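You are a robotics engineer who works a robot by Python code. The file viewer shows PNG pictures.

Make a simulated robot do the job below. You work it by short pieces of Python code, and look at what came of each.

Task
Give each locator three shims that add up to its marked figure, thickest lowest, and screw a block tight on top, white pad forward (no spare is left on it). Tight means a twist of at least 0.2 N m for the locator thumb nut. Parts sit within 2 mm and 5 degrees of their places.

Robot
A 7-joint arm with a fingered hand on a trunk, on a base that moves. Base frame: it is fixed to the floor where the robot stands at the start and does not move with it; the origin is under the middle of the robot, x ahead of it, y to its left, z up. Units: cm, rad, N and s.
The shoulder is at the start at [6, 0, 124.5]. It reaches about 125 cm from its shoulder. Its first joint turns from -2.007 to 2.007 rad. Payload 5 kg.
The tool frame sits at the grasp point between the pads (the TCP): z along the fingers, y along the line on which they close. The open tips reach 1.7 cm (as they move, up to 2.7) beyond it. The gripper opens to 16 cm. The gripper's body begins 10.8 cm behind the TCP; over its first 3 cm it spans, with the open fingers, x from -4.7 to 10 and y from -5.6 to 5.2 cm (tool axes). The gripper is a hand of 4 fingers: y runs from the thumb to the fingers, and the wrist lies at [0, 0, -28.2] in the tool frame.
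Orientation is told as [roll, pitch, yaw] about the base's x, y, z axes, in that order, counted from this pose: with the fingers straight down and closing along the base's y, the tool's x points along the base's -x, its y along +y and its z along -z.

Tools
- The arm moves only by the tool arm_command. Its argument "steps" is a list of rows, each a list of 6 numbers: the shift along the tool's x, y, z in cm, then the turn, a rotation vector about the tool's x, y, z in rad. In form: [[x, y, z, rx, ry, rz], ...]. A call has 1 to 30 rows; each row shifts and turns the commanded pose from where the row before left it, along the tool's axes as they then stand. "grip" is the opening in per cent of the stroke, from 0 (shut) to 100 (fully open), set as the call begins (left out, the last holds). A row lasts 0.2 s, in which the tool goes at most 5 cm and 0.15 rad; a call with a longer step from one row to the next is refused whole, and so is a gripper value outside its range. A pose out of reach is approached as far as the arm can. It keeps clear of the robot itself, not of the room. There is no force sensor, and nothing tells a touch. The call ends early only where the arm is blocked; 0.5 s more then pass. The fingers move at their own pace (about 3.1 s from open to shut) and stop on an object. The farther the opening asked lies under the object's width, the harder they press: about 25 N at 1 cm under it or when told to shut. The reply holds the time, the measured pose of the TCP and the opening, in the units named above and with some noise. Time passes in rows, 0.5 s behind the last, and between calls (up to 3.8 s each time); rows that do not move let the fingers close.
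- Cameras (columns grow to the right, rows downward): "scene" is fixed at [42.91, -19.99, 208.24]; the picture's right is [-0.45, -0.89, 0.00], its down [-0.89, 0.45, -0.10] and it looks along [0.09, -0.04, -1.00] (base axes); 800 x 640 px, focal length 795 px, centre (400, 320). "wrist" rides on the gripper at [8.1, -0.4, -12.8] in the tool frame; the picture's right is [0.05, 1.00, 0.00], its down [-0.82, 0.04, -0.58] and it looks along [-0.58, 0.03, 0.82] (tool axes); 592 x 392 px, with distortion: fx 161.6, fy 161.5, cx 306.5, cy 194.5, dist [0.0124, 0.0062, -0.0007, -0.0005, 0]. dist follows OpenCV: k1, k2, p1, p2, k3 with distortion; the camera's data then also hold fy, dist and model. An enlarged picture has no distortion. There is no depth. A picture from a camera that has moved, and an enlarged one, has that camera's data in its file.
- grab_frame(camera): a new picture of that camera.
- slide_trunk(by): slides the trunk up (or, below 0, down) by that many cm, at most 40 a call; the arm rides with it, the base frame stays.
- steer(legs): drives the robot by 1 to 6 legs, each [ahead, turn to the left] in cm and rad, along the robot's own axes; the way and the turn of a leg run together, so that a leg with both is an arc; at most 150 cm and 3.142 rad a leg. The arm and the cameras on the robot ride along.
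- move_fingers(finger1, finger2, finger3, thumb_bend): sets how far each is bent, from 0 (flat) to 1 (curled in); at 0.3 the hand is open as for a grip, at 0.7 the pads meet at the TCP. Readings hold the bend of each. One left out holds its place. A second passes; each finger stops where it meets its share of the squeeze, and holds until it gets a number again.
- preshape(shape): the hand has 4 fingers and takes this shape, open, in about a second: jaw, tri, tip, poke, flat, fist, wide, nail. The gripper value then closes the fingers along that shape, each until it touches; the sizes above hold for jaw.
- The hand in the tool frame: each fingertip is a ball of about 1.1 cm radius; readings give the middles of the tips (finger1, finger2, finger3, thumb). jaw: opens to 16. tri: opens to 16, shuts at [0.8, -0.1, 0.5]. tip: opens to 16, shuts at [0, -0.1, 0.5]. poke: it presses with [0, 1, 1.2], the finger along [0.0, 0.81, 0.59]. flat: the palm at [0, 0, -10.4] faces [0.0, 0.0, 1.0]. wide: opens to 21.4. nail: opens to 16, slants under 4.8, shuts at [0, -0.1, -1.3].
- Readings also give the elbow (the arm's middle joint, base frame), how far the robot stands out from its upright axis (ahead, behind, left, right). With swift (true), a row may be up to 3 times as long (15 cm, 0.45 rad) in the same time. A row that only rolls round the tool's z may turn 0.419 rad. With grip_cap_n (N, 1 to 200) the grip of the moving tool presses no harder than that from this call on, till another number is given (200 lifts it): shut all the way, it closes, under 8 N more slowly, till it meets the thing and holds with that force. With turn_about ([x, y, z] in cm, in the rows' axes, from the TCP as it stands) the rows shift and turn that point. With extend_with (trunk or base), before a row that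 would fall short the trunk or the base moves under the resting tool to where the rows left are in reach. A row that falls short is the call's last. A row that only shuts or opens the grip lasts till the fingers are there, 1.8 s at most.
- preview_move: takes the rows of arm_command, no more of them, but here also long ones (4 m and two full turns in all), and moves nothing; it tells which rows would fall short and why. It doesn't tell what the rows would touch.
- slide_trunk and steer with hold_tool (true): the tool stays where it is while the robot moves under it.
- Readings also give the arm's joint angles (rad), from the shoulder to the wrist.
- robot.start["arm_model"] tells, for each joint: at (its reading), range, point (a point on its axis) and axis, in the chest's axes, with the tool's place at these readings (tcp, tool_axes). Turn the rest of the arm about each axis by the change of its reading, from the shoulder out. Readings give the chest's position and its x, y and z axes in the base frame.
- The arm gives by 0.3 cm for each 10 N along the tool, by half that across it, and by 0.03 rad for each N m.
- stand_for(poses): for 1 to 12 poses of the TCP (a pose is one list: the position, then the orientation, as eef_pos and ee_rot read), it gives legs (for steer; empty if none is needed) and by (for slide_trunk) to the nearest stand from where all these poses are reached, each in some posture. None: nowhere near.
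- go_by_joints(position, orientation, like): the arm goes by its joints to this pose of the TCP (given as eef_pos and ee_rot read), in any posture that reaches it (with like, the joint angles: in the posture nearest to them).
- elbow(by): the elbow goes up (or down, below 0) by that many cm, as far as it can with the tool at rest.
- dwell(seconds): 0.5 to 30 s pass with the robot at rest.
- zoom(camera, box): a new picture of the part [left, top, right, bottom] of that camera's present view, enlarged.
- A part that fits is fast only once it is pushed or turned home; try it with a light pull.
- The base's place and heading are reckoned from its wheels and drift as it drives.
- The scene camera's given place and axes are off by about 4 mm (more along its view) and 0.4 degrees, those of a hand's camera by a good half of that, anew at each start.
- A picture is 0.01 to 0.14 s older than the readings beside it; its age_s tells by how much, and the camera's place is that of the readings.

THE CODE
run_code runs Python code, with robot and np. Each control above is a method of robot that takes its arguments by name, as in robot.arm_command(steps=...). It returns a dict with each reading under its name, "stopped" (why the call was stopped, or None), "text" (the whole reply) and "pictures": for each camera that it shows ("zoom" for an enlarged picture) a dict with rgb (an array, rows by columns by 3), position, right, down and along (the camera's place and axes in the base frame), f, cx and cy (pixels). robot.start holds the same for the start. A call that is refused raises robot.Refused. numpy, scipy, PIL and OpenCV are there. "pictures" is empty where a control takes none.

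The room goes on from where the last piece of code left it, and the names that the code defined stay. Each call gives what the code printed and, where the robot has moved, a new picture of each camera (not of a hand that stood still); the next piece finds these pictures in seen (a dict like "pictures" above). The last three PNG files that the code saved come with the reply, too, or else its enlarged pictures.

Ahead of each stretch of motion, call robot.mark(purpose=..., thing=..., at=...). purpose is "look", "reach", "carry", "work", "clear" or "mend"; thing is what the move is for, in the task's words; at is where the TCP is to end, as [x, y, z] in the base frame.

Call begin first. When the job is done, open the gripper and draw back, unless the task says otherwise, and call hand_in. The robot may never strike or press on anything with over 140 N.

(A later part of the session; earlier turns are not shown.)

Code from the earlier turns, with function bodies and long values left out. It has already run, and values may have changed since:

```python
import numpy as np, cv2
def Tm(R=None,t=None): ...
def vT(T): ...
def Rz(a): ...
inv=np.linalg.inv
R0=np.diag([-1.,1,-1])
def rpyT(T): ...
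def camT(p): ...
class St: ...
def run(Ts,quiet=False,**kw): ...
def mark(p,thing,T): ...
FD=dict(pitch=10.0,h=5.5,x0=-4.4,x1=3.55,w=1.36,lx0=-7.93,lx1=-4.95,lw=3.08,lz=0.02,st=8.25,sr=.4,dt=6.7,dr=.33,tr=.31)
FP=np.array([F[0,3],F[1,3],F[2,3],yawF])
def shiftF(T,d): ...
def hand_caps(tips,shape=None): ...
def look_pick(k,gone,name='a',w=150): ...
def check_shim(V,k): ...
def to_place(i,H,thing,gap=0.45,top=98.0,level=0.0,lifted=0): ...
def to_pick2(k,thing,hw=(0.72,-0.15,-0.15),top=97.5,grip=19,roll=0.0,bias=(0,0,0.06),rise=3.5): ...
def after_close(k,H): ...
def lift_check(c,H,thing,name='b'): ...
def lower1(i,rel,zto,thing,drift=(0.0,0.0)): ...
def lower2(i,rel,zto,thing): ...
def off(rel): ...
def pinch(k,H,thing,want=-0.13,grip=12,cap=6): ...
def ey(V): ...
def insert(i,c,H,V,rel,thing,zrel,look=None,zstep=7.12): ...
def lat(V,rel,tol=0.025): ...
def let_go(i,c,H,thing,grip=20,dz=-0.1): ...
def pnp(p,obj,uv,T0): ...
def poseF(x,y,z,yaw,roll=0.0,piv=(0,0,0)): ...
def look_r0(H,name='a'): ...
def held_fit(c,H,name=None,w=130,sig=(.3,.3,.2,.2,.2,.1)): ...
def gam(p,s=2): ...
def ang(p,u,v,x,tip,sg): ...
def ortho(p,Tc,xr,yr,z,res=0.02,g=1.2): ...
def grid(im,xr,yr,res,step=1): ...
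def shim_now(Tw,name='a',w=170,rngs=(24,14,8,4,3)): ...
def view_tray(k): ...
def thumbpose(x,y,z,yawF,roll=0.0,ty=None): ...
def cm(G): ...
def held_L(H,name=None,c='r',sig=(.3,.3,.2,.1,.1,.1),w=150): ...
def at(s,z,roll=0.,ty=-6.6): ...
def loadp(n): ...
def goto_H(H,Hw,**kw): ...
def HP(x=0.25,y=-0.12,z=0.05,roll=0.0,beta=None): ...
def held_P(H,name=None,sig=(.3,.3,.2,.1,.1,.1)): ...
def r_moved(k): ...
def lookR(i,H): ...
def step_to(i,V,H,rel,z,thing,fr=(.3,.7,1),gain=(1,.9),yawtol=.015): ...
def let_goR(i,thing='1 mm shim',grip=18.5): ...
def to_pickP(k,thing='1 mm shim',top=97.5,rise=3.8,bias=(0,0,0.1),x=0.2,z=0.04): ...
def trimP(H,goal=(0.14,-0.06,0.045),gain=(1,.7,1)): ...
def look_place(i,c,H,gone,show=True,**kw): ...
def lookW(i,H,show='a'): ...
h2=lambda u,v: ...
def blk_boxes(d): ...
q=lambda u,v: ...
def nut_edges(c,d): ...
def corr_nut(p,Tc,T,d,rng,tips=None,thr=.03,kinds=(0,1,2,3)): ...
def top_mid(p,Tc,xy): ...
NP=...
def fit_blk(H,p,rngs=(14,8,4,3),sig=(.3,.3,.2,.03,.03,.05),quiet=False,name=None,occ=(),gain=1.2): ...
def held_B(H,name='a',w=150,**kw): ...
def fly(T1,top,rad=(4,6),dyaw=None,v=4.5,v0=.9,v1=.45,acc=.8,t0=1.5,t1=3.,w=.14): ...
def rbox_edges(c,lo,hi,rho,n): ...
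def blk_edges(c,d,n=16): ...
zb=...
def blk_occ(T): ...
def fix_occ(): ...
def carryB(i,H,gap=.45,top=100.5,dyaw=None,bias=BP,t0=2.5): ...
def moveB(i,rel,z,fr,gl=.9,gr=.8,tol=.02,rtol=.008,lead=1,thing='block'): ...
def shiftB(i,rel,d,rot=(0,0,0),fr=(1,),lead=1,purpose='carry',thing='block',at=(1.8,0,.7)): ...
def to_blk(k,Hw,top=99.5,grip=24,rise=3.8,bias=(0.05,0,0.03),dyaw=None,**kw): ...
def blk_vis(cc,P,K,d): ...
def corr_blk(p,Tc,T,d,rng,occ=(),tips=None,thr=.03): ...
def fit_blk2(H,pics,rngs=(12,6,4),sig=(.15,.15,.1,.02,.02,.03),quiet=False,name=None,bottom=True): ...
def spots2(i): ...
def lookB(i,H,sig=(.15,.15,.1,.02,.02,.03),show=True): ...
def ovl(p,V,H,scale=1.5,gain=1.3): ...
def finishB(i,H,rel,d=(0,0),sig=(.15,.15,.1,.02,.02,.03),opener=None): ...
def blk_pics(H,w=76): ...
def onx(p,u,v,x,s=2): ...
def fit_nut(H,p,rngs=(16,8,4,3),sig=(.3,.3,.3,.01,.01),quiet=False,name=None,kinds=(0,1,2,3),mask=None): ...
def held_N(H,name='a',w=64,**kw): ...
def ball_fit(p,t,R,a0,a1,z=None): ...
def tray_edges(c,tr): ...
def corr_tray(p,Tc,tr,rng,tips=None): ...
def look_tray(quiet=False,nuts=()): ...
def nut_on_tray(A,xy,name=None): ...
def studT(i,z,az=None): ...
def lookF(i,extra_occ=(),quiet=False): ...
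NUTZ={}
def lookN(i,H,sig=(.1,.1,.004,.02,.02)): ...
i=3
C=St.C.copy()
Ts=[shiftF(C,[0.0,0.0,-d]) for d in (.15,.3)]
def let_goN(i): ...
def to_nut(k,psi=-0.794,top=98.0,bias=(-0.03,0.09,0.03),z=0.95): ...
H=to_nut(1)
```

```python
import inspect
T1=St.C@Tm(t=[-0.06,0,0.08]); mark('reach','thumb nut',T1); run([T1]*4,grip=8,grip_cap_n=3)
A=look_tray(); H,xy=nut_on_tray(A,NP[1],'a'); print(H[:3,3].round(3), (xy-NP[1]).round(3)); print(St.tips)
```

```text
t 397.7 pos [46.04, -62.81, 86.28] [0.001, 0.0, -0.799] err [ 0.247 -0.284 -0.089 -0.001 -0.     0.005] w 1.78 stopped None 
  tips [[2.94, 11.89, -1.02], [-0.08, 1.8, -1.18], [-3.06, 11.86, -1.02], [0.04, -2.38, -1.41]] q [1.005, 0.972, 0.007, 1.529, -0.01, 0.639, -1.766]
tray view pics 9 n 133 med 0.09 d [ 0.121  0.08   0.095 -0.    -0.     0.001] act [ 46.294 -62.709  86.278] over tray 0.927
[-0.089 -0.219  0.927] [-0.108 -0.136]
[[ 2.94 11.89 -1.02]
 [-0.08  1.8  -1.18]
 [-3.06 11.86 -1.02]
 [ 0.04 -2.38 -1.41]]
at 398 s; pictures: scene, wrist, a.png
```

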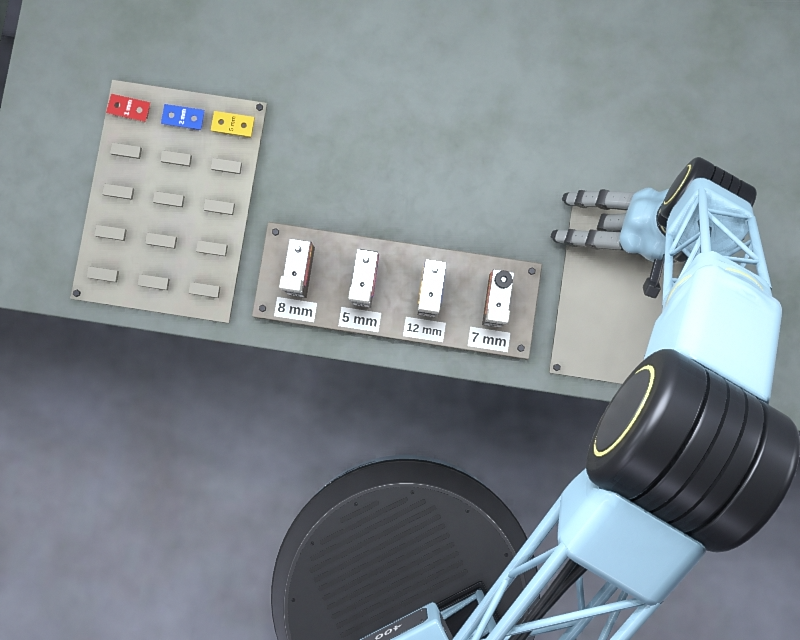

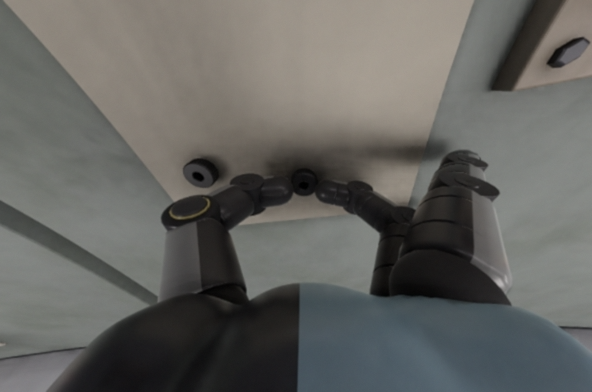

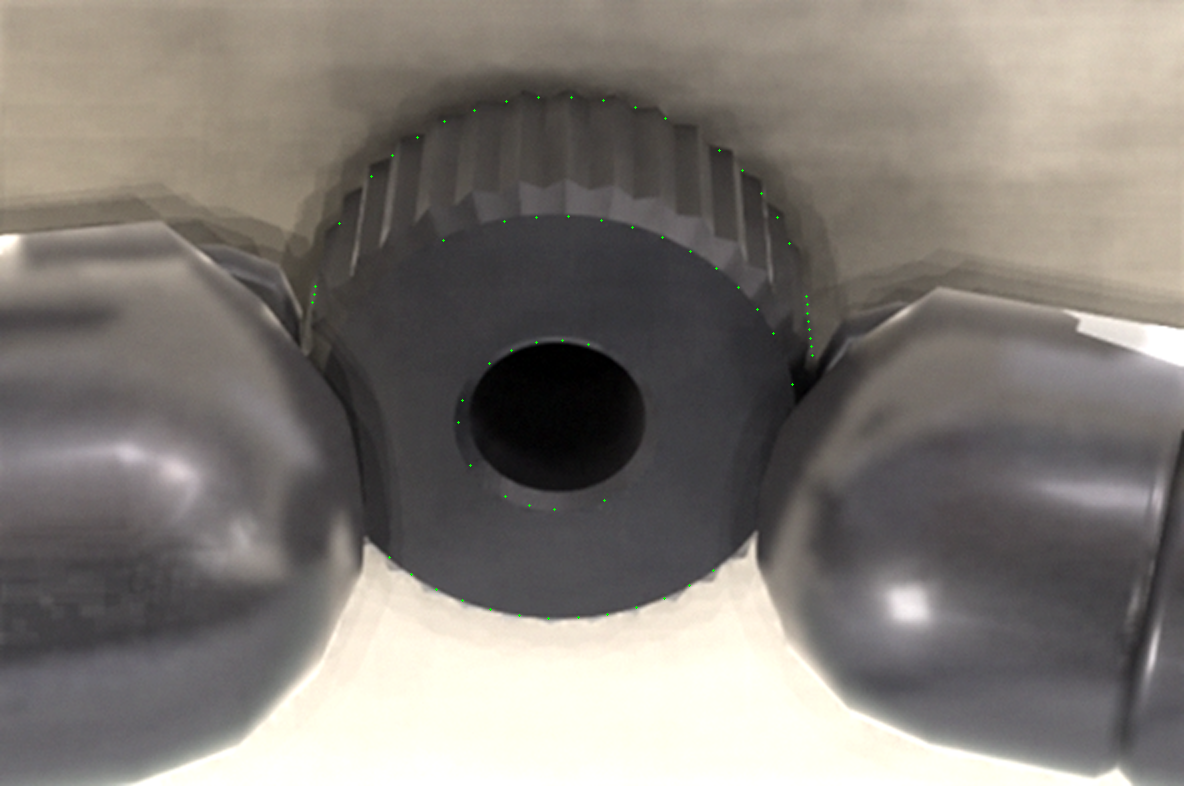

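```python
G=studT(2,FD['st']+.4)@Tm(Rz(np.radians(-10)))@inv(H)
mark('carry','thumb nut',G)
run([Tm(t=[0,0,z])@St.C for z in (0,0.25,0.55)])
H2=held_N(H,name='a',sig=(.1,.1,.1,.05,.05)); print(vT(inv(H)@H2))
```

```text
t 398.9 pos [46.34, -62.95, 86.89] [0.001, 0.0, -0.799] err [-0.063 -0.168 -0.149 -0.001 -0.     0.005] w 1.75 stopped None 
  tips [[3.03, 10.98, -0.39], [-0.08, 1.8, -1.18], [-2.9, 11.14, -0.47], [0.05, -2.25, -1.44]] q [1.007, 0.965, 0.007, 1.531, -0.01, 0.646, -1.766]
nut n 59 med 0.25 bottom [-0.019 -0.218  0.851] top [-0.021 -0.206 -0.349] up [-0.001  0.01  -1.   ]
[-0.069  0.001  0.076 -0.01   0.002  0.   ]
at 399 s; pictures: scene, wrist, a.png
```

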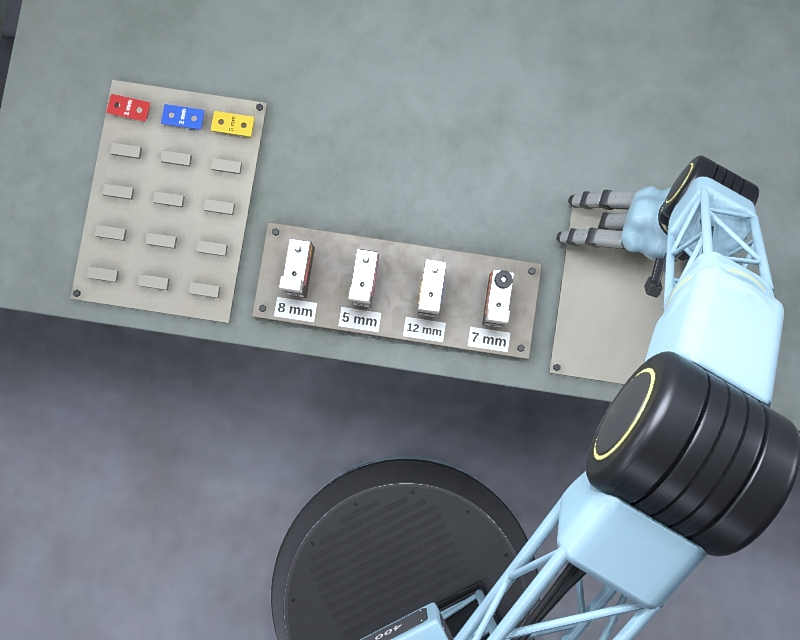

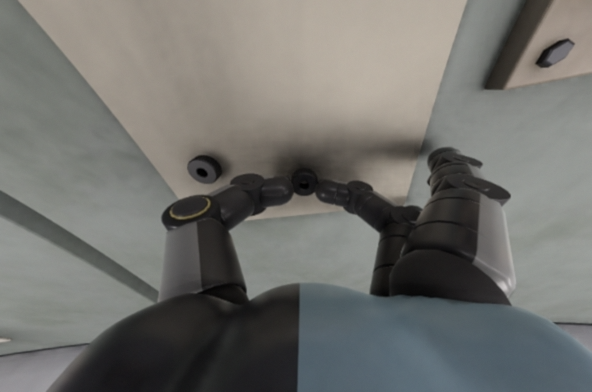

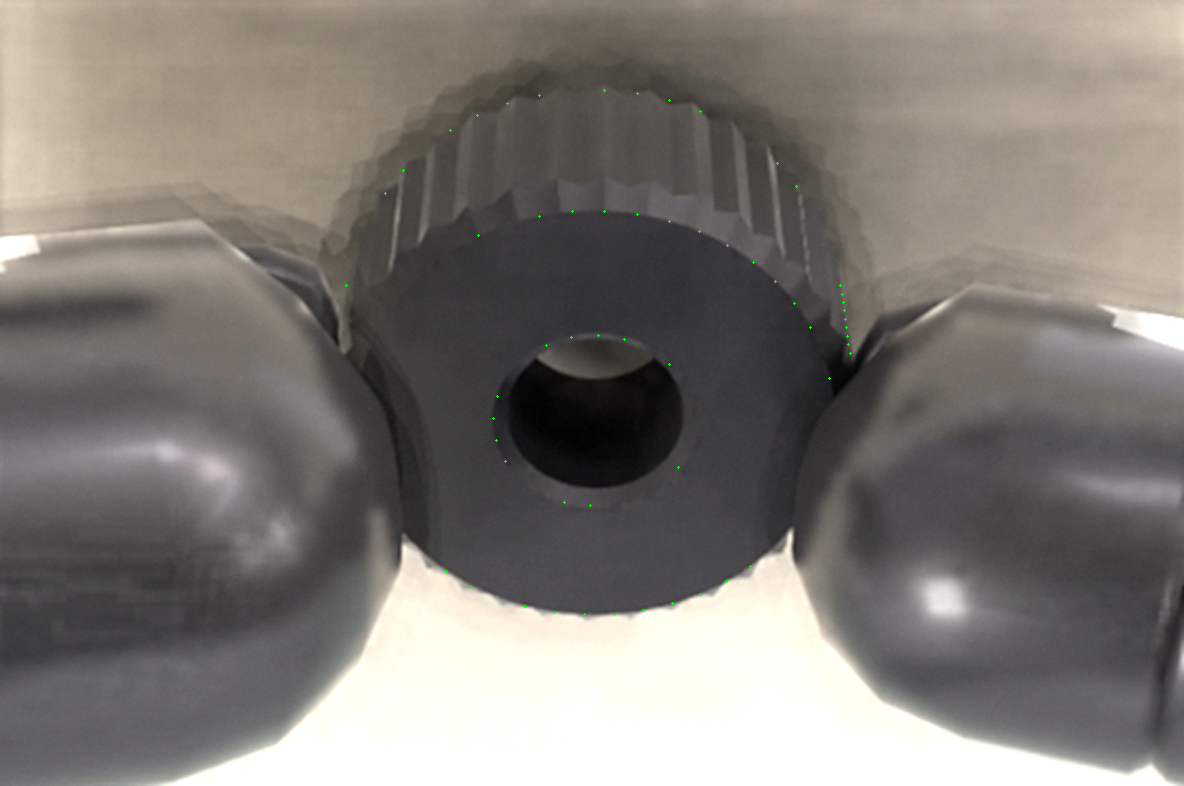

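```python
i=2
def over_stud(i,H,bias=(0,0.08,0)):
    G=studT(i,FD['st']+.4)@Tm(Rz(np.radians(-10)))@inv(H); T1=Tm(G[:3,:3],G[:3,3]-np.array(bias))
    Ts=fly(T1,98.3,rad=(7,3),v0=.8,v1=.45,acc=.6,v=3.6,t0=2.5,t1=2.5); mark('carry','thumb nut',T1); print('rows',len(Ts)); run(Ts)
    return lookN(i,H)
V,H2,rel=over_stud(i,H)
```

```text
rows 16
t 402.6 pos [56.06, -32.1, 96.2] [0.001, 0.0, -0.801] err [-0.066 -0.144 -0.206 -0.001 -0.001  0.007] w 1.75 stopped None 
  tips [[3.03, 10.98, -0.39], [-0.08, 1.8, -1.18], [-3.04, 11.0, -0.33], [0.05, -2.25, -1.44]] q [0.571, 0.63, 0.002, 1.995, -0.003, 0.518, -1.339]
view n 379 med 0.25 d [ 0.095  0.12   0.157  0.002  0.002 -0.001] act [ 56.02  -31.909  96.102] [-0.001  0.001 -0.8  ]
nut bottom [-0.048 -0.067  8.8  ] up [-0.012  0.009  1.   ] A_z 9.726 slip [ 0.007  0.022  0.001 -0.005 -0.013  0.   ]
at 403 s; pictures: scene, wrist, a.png
```

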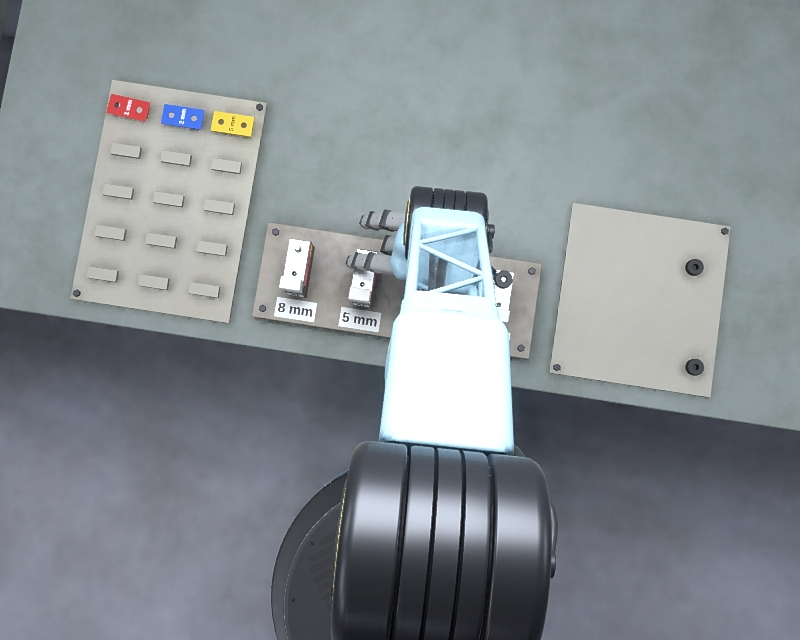

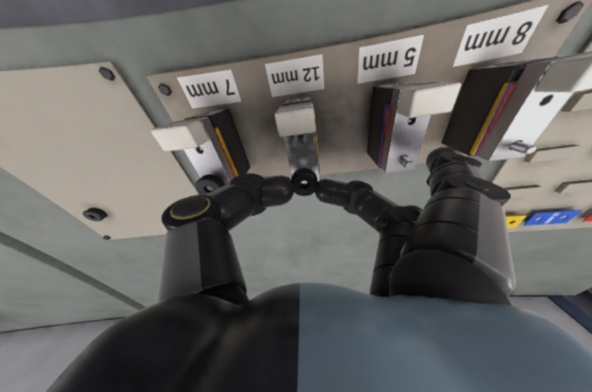

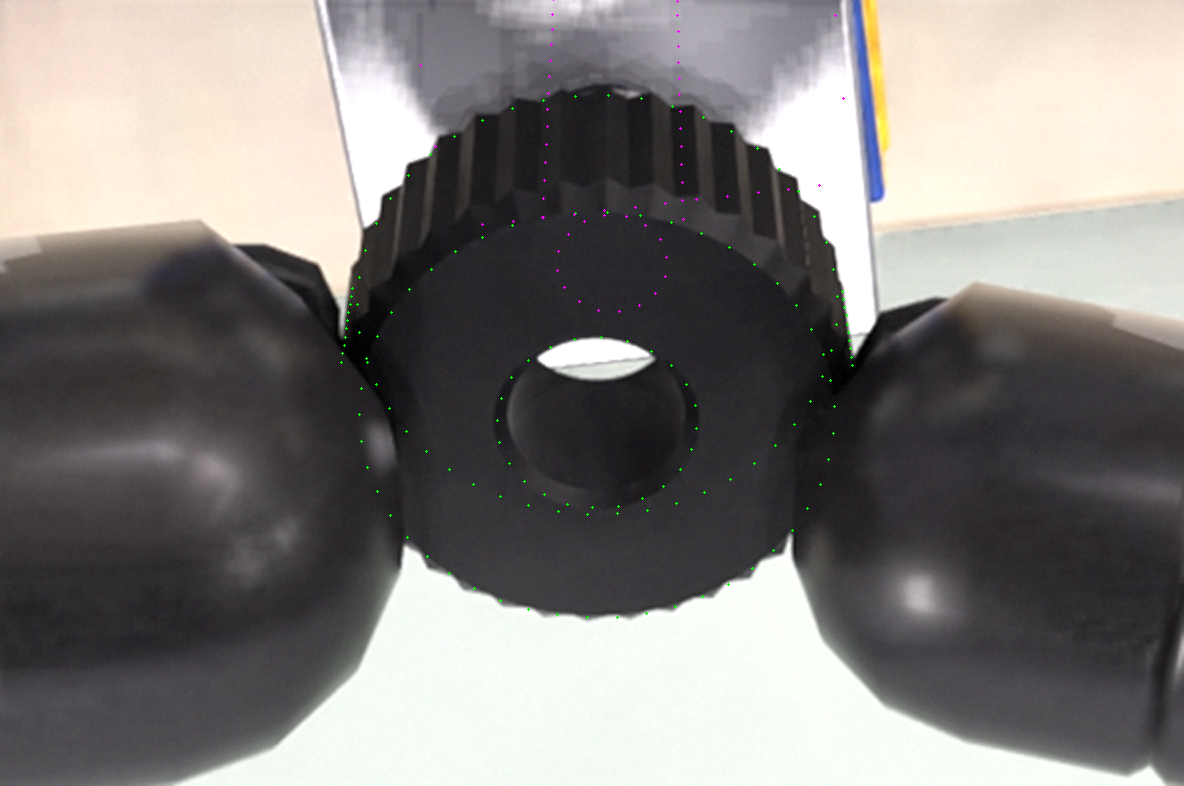

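```python
d=-rel[:2,3]*0.8
Ts=[shiftF(St.C,[*d,-z]) for z in (0.15,0.35,0.55,0.68)]
mark('carry','thumb nut',Ts[-1]); run(Ts); V,H2,rel=lookN(i,H)
```

```text
t 403.7 pos [56.09, -32.06, 95.45] [0.001, 0.0, -0.799] err [-0.03  -0.155 -0.136 -0.001 -0.001  0.005] w 1.75 stopped None 
  tips [[3.03, 10.98, -0.39], [-0.08, 1.8, -1.18], [-3.04, 11.0, -0.33], [0.05, -2.25, -1.44]] q [0.571, 0.641, 0.002, 1.995, -0.003, 0.506, -1.337]
view n 376 med 0.21 d [-0.054  0.077  0.106 -0.     0.001 -0.   ] act [ 56.111 -31.843  95.427] [-0.001  0.001 -0.799]
nut bottom [-0.012  0.037  8.125] up [-0.012  0.006  1.   ] A_z 9.051 slip [ 0.007  0.02   0.001 -0.003 -0.012  0.   ]
at 404 s; pictures: scene, wrist, a.png
```

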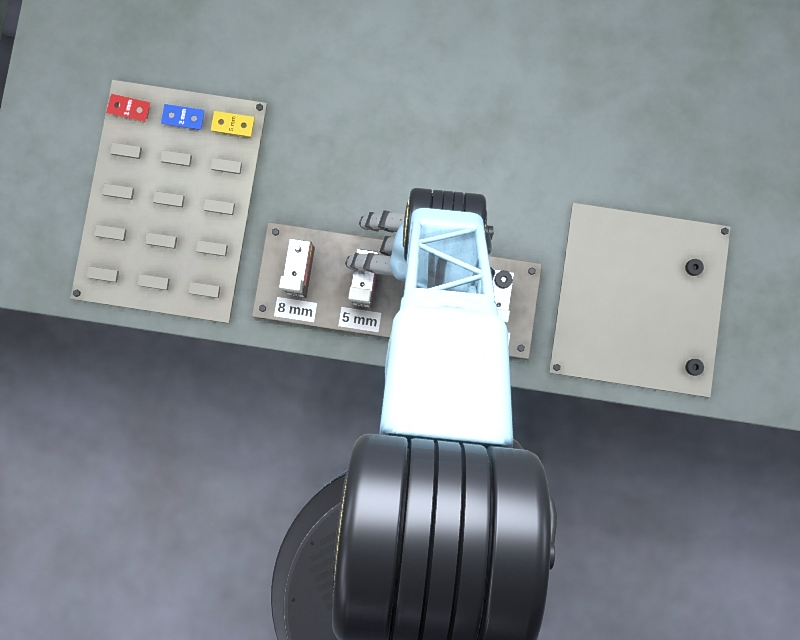

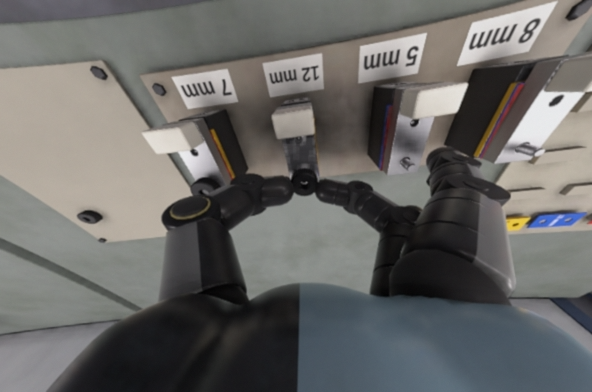

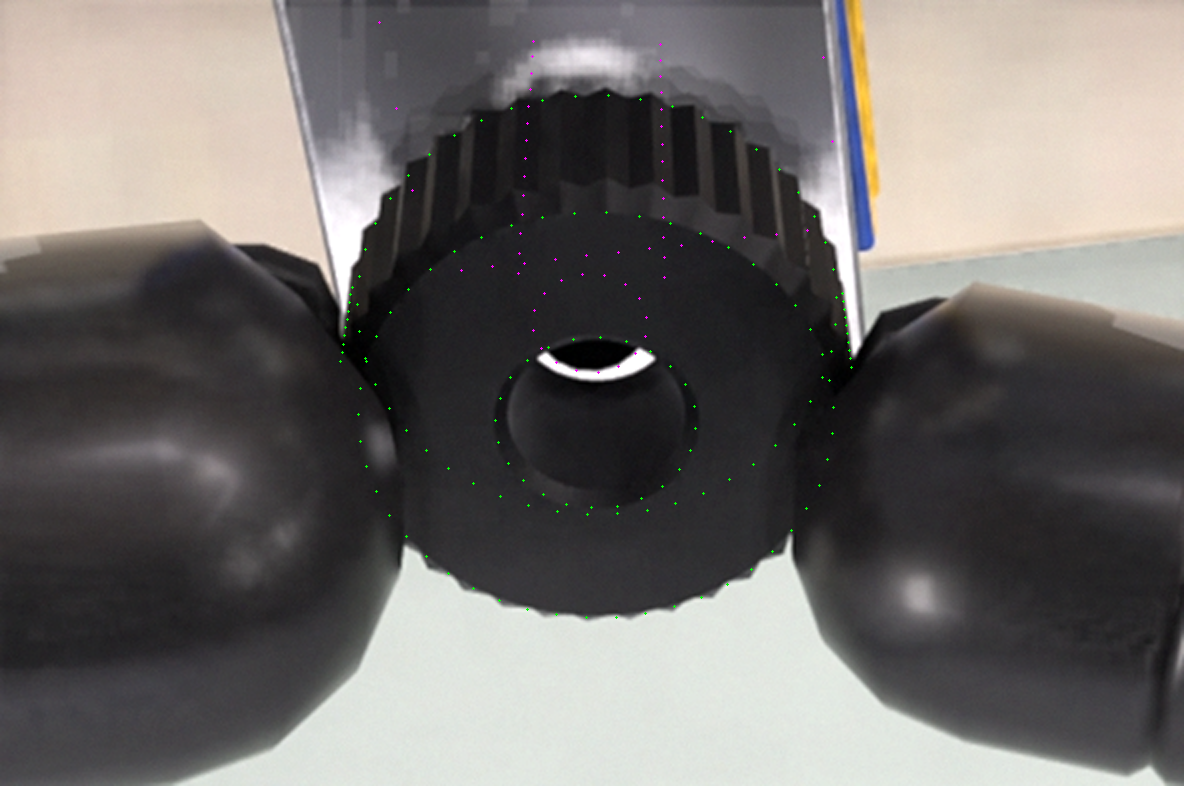

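```python
dz=rel[2,3]-7.47+0.10; d=-rel[:2,3]*0.5
Ts=[shiftF(St.C,[*d,-dz*f]) for f in (0.3,0.6,0.85,1)]
mark('carry','thumb nut',Ts[-1]); run(Ts); V,H2,rel=lookN(i,H)
```

```text
t 404.8 pos [56.14, -32.17, 94.77] [0.001, -0.002, -0.799] err [-0.134 -0.179 -0.212 -0.001 -0.003  0.005] w 1.77 stopped None 
  tips [[3.03, 10.98, -0.39], [-0.08, 1.8, -1.18], [-3.04, 11.0, -0.33], [0.05, -2.25, -1.44]] q [0.571, 0.653, 0.003, 1.995, -0.005, 0.492, -1.337]
view n 364 med 0.22 d [ 0.061  0.059  0.025  0.     0.002 -0.   ] act [ 56.094 -31.878  94.678] [-0.     0.    -0.799]
nut bottom [ 0.089 -0.026  7.376] up [-0.021  0.     1.   ] A_z 8.303 slip [ 0.103  0.013  0.001  0.004 -0.02   0.   ]
at 405 s; pictures: scene, wrist, a.png
```

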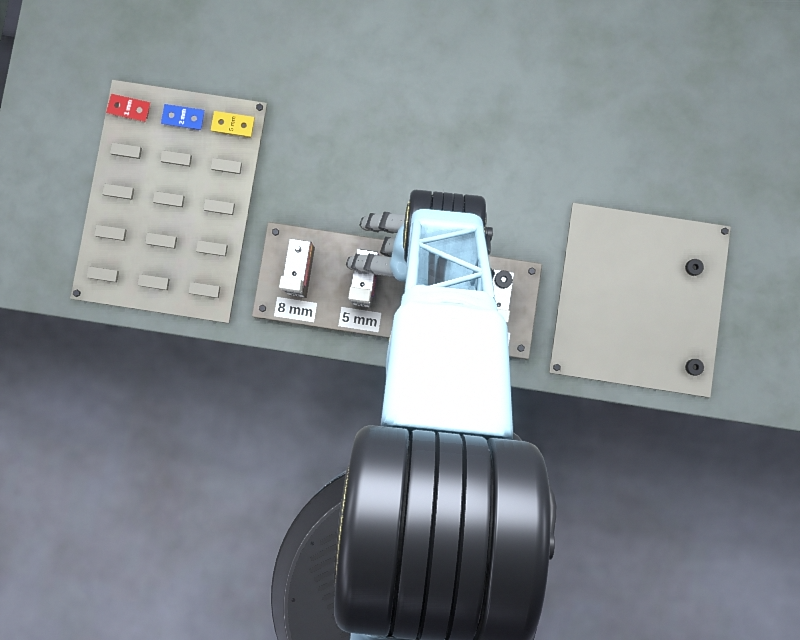

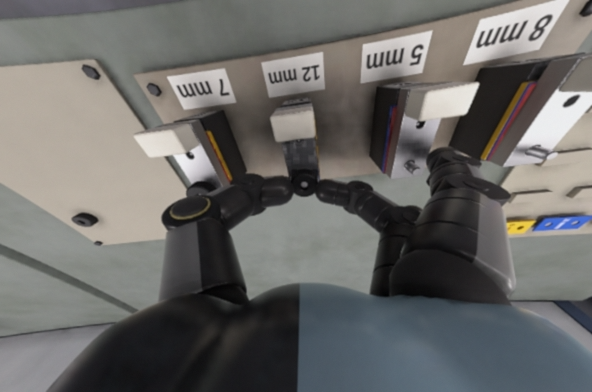

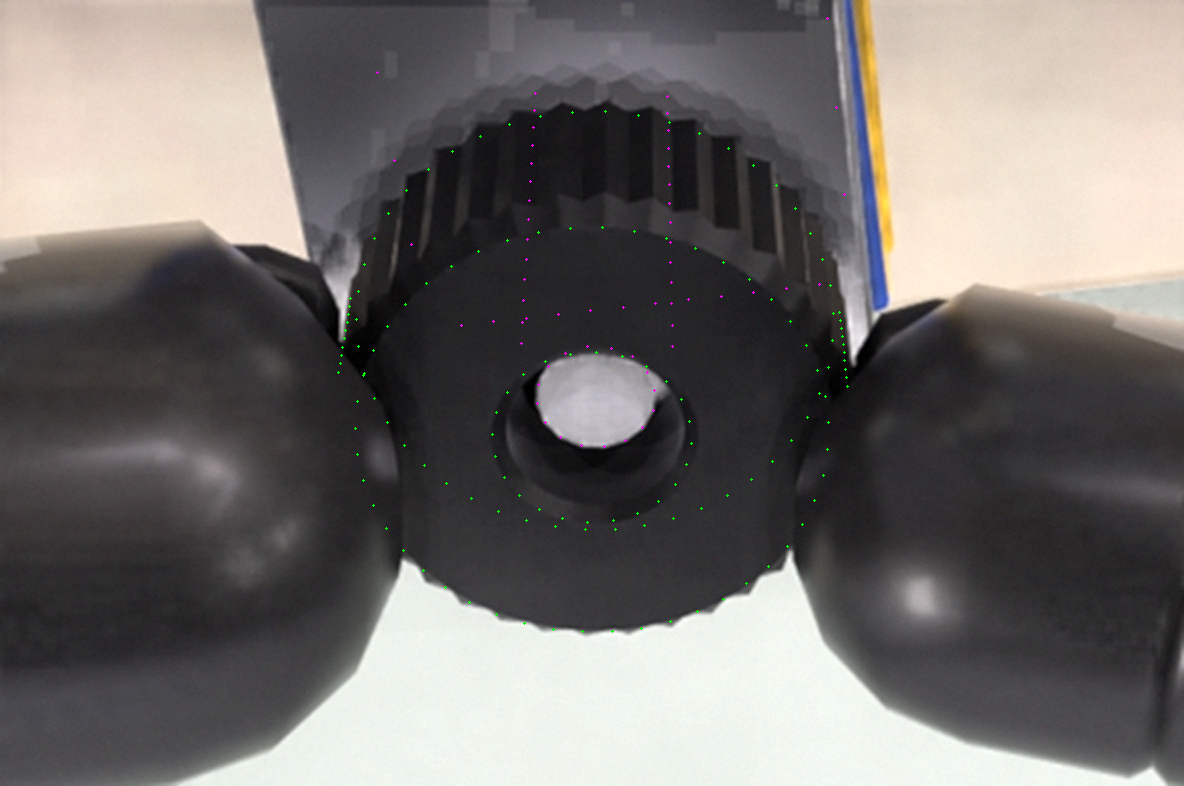

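```python
let_goN(2)
H=to_nut(2,z=0.9)
```

```text
left at [ 0.017 -0.009  7.471] [-0.013  0.001  1.   ]
rows 17
tray view pics 7 n 116 med 0.11 d [ 0.069 -0.048  0.055  0.     0.001 -0.   ] act [ 39.303 -68.698  86.291] over tray 0.94
nut in hand [-0.189 -0.296  0.939] moved [ 0.012 -0.039]
at 410 s; pictures: scene, wrist, c.png, a.png
```

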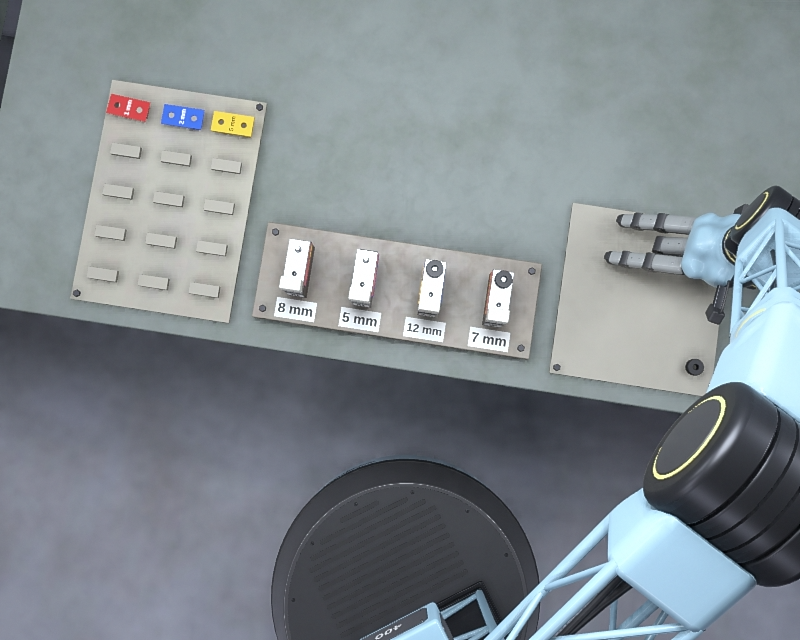

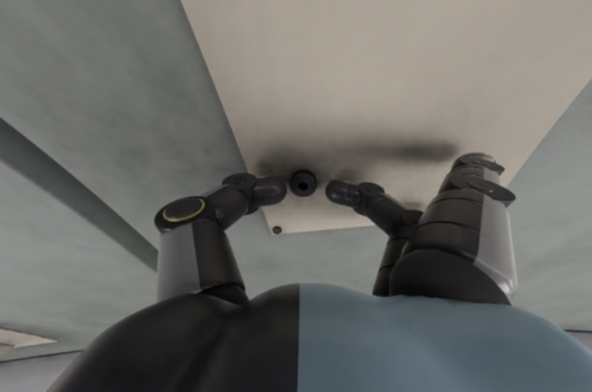

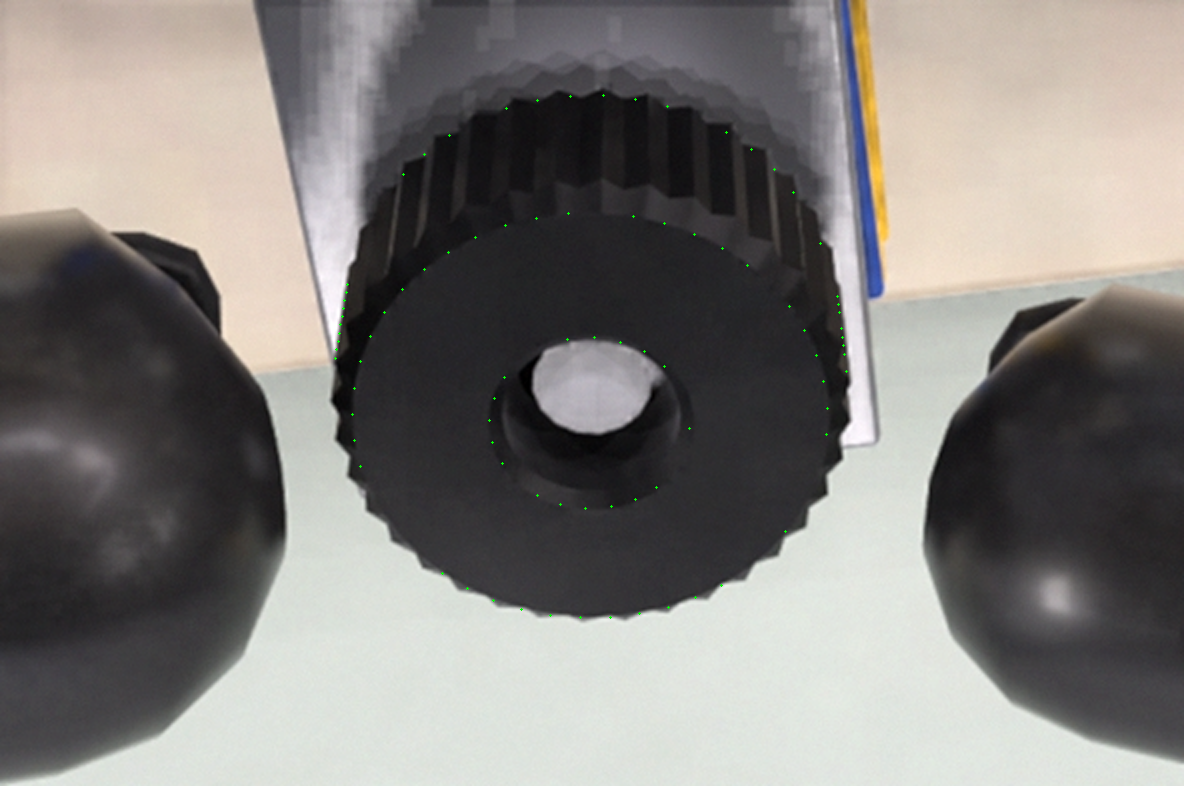

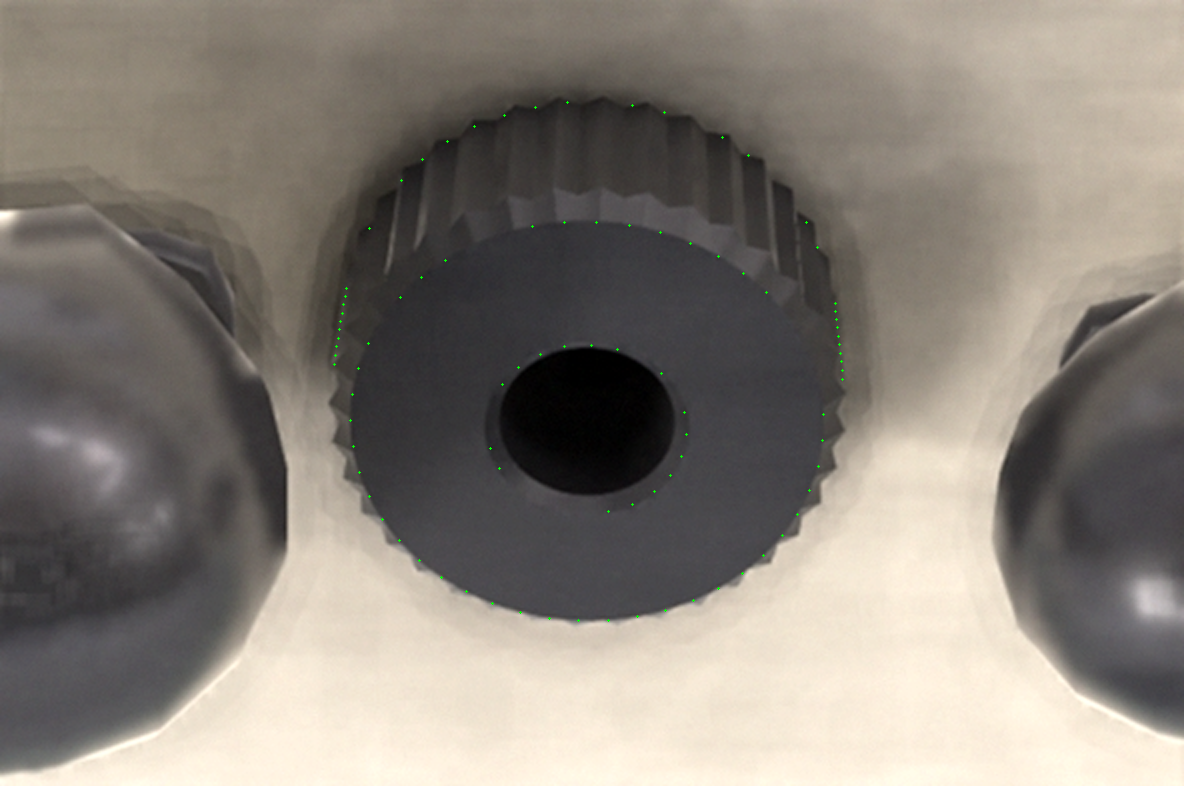

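```python
def pick_nut(k,H,i):
    d=(H[:3,3]-np.array([-0.07,-0.14,0.89]))*np.array([.8,.8,1.]); print('trim',d.round(3))
    T1=St.C@Tm(t=d); mark('reach','thumb nut',T1); run([T1]*5,grip=8,grip_cap_n=3)
    A=look_tray(); H,xy=nut_on_tray(A,NP[k],'b'); print('held',H[:3,3].round(3),'moved',(xy-NP[k]).round(3))
    return H
H=pick_nut(2,H,1)
```

```text
trim [-0.095 -0.124  0.049]
t 411.0 pos [39.23, -69.02, 86.28] [0.001, 0.0, -0.799] err [ 0.081  0.046 -0.108 -0.001 -0.     0.005] w 1.7 stopped None 
  tips [[3.02, 11.84, -1.02], [-0.01, 1.83, -1.15], [-3.05, 11.53, -0.8], [0.04, -2.43, -1.42]] q [1.129, 1.0, 0.012, 1.463, -0.016, 0.677, -1.883]
tray view pics 7 n 107 med 0.12 d [ 0.048  0.039  0.11   0.     0.001 -0.   ] act [ 39.25  -68.889  86.238] over tray 0.887
held [-0.083 -0.224  0.887] moved [-0.061 -0.105]
at 411 s; pictures: scene, wrist, b.png
```

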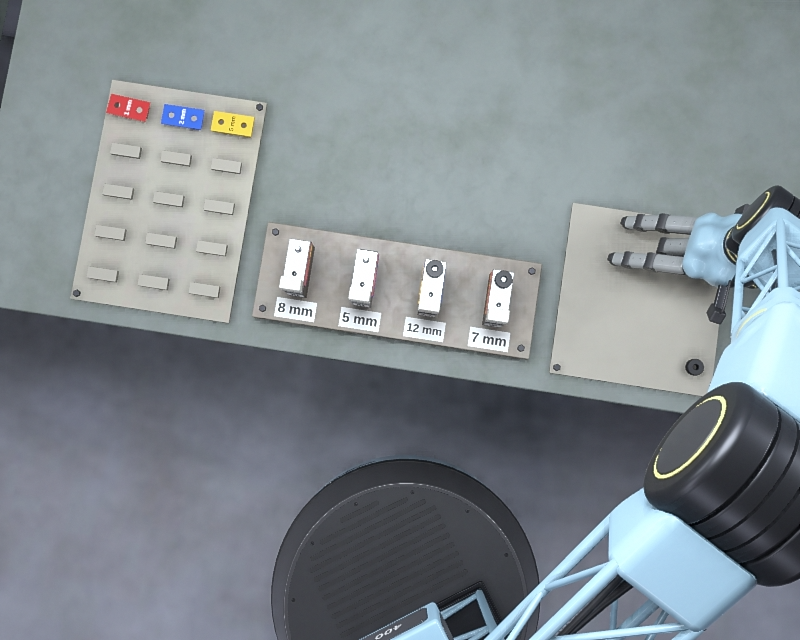

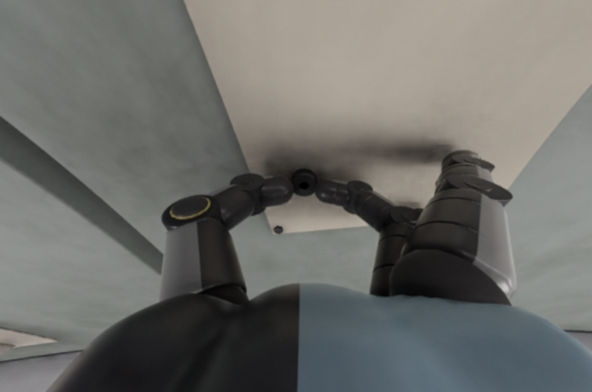

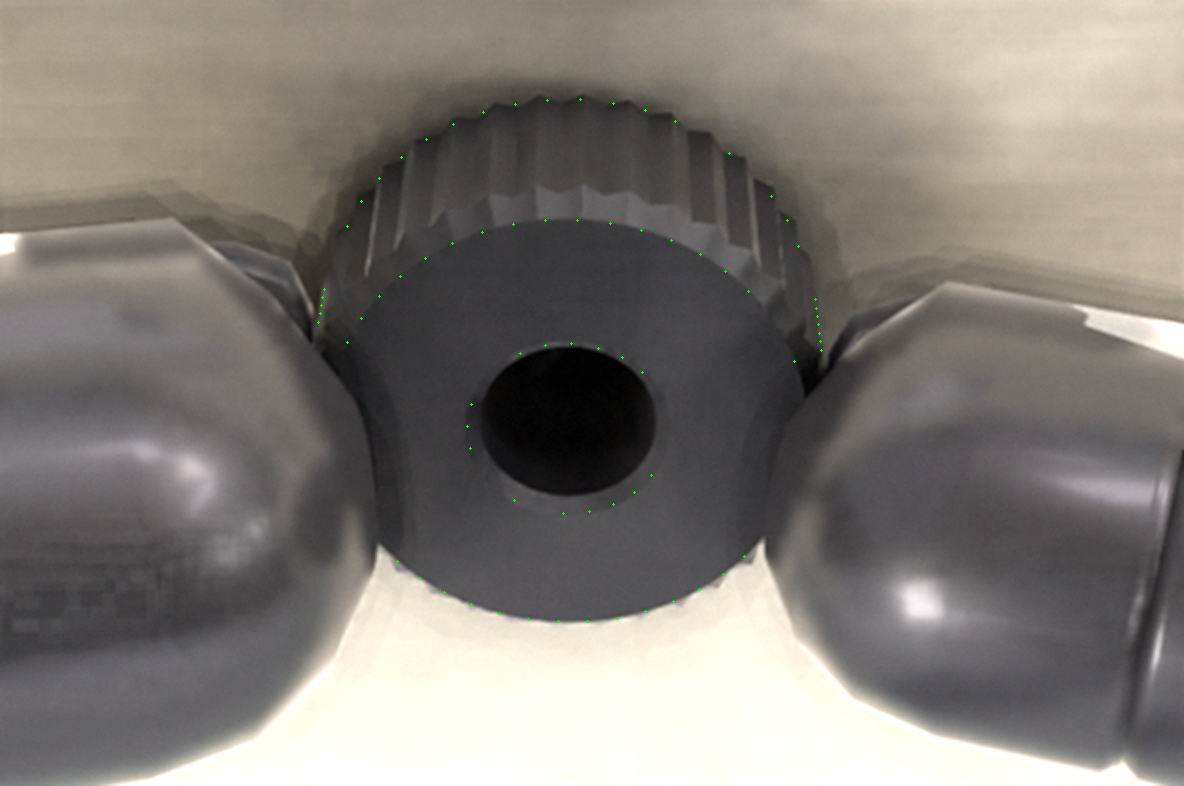

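```python
i=1
def over_stud(i,H,bias=(-0.05,0.04,0)):
    G=studT(i,FD['st']+.35)@Tm(Rz(np.radians(-10)))@inv(H); T1=Tm(G[:3,:3],G[:3,3]-np.array(bias))
    Ts=fly(T1,98.3,rad=(7,3),v0=.35,v1=.45,acc=.6,v=3.6,t0=2.5,t1=2.5); mark('carry','thumb nut',T1); print('rows',len(Ts)); run(Ts)
    return lookN(i,H)
V,H2,rel=over_stud(i,H)
```

```text
rows 22
t 416.0 pos [61.73, -23.84, 96.05] [0.001, 0.0, -0.799] err [ 0.122 -0.227 -0.147 -0.001 -0.001  0.005] w 1.65 stopped None 
  tips [[3.06, 11.14, -0.43], [-0.06, 1.81, -1.09], [-3.03, 10.88, -0.38], [0.0, -2.36, -1.3]] q [0.396, 0.646, -0.009, 1.962, 0.01, 0.534, -1.183]
view n 400 med 0.28 d [ 0.141 -0.022  0.002  0.     0.002  0.   ] act [ 61.828 -23.646  95.96 ] [-0.001  0.002 -0.799]
nut bottom [-0.118  0.009  8.698] up [-0.007 -0.003  1.   ] A_z 9.584 slip [ 0.012  0.003  0.     0.005 -0.007  0.   ]
at 416 s; pictures: scene, wrist, a.png
```

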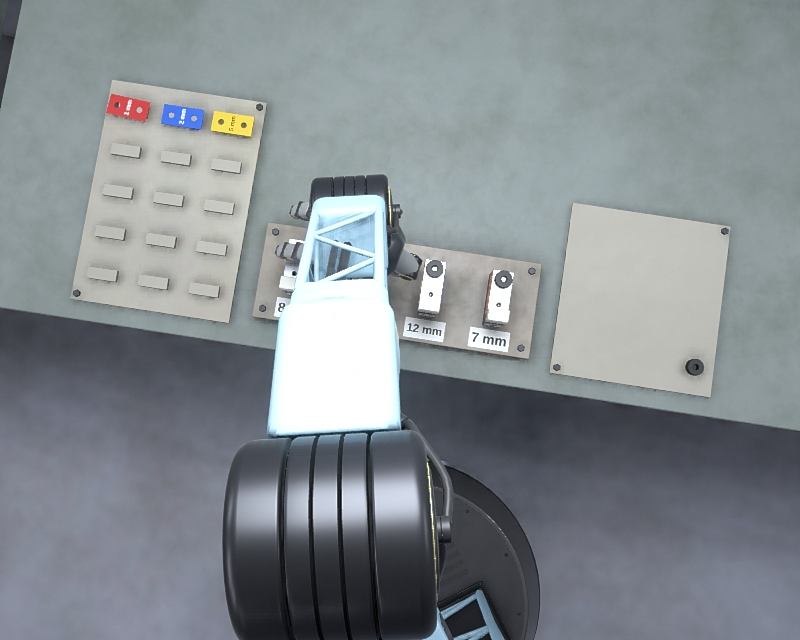

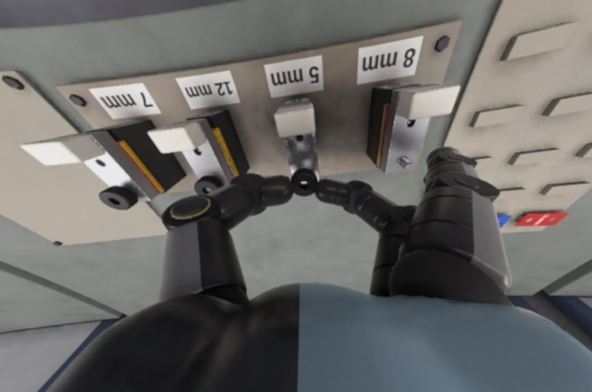

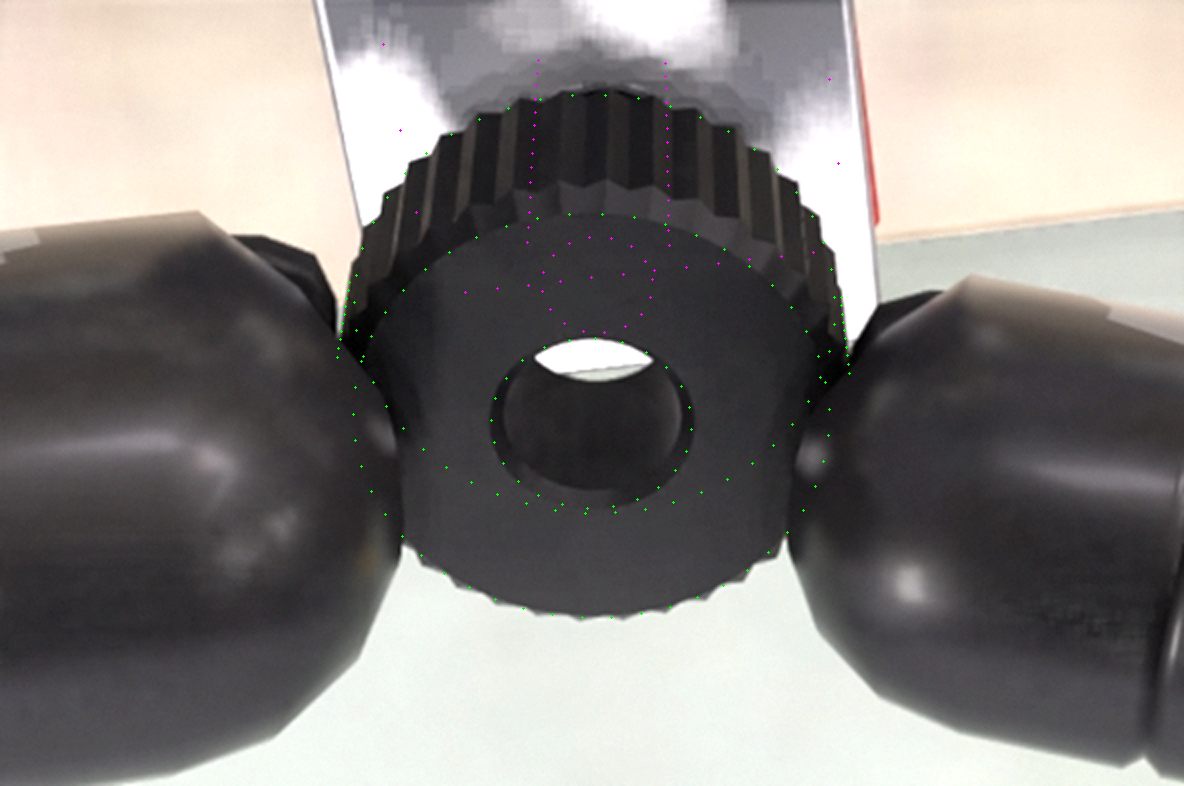

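```python
def onto_tip(i,H,rel,g=.75):
    d=-rel[:2,3]*g; dz=rel[2,3]-8.12
    Ts=[shiftF(St.C,[*d,-dz*f]) for f in (0.15,0.45,0.8,1)]
    mark('carry','thumb nut',Ts[-1]); run(Ts); return lookN(i,H)
V,H2,rel=onto_tip(i,H,rel)
```

```text
t 417.1 pos [61.89, -23.91, 95.47] [0.001, 0.0, -0.799] err [ 0.048 -0.171 -0.144 -0.001 -0.001  0.005] w 1.65 stopped None 
  tips [[3.06, 11.14, -0.43], [-0.06, 1.81, -1.09], [-3.03, 10.88, -0.38], [0.0, -2.36, -1.3]] q [0.398, 0.656, -0.009, 1.958, 0.01, 0.527, -1.185]
view n 385 med 0.35 d [ 0.14   0.046  0.213  0.     0.003 -0.001] act [ 61.905 -23.802  95.398] [-0.     0.002 -0.799]
nut bottom [ 0.008 -0.067  8.135] up [ 0.02  -0.009  1.   ] A_z 9.022 slip [-0.016  0.004  0.     0.006  0.021  0.   ]
at 417 s; pictures: scene, wrist, a.png
```

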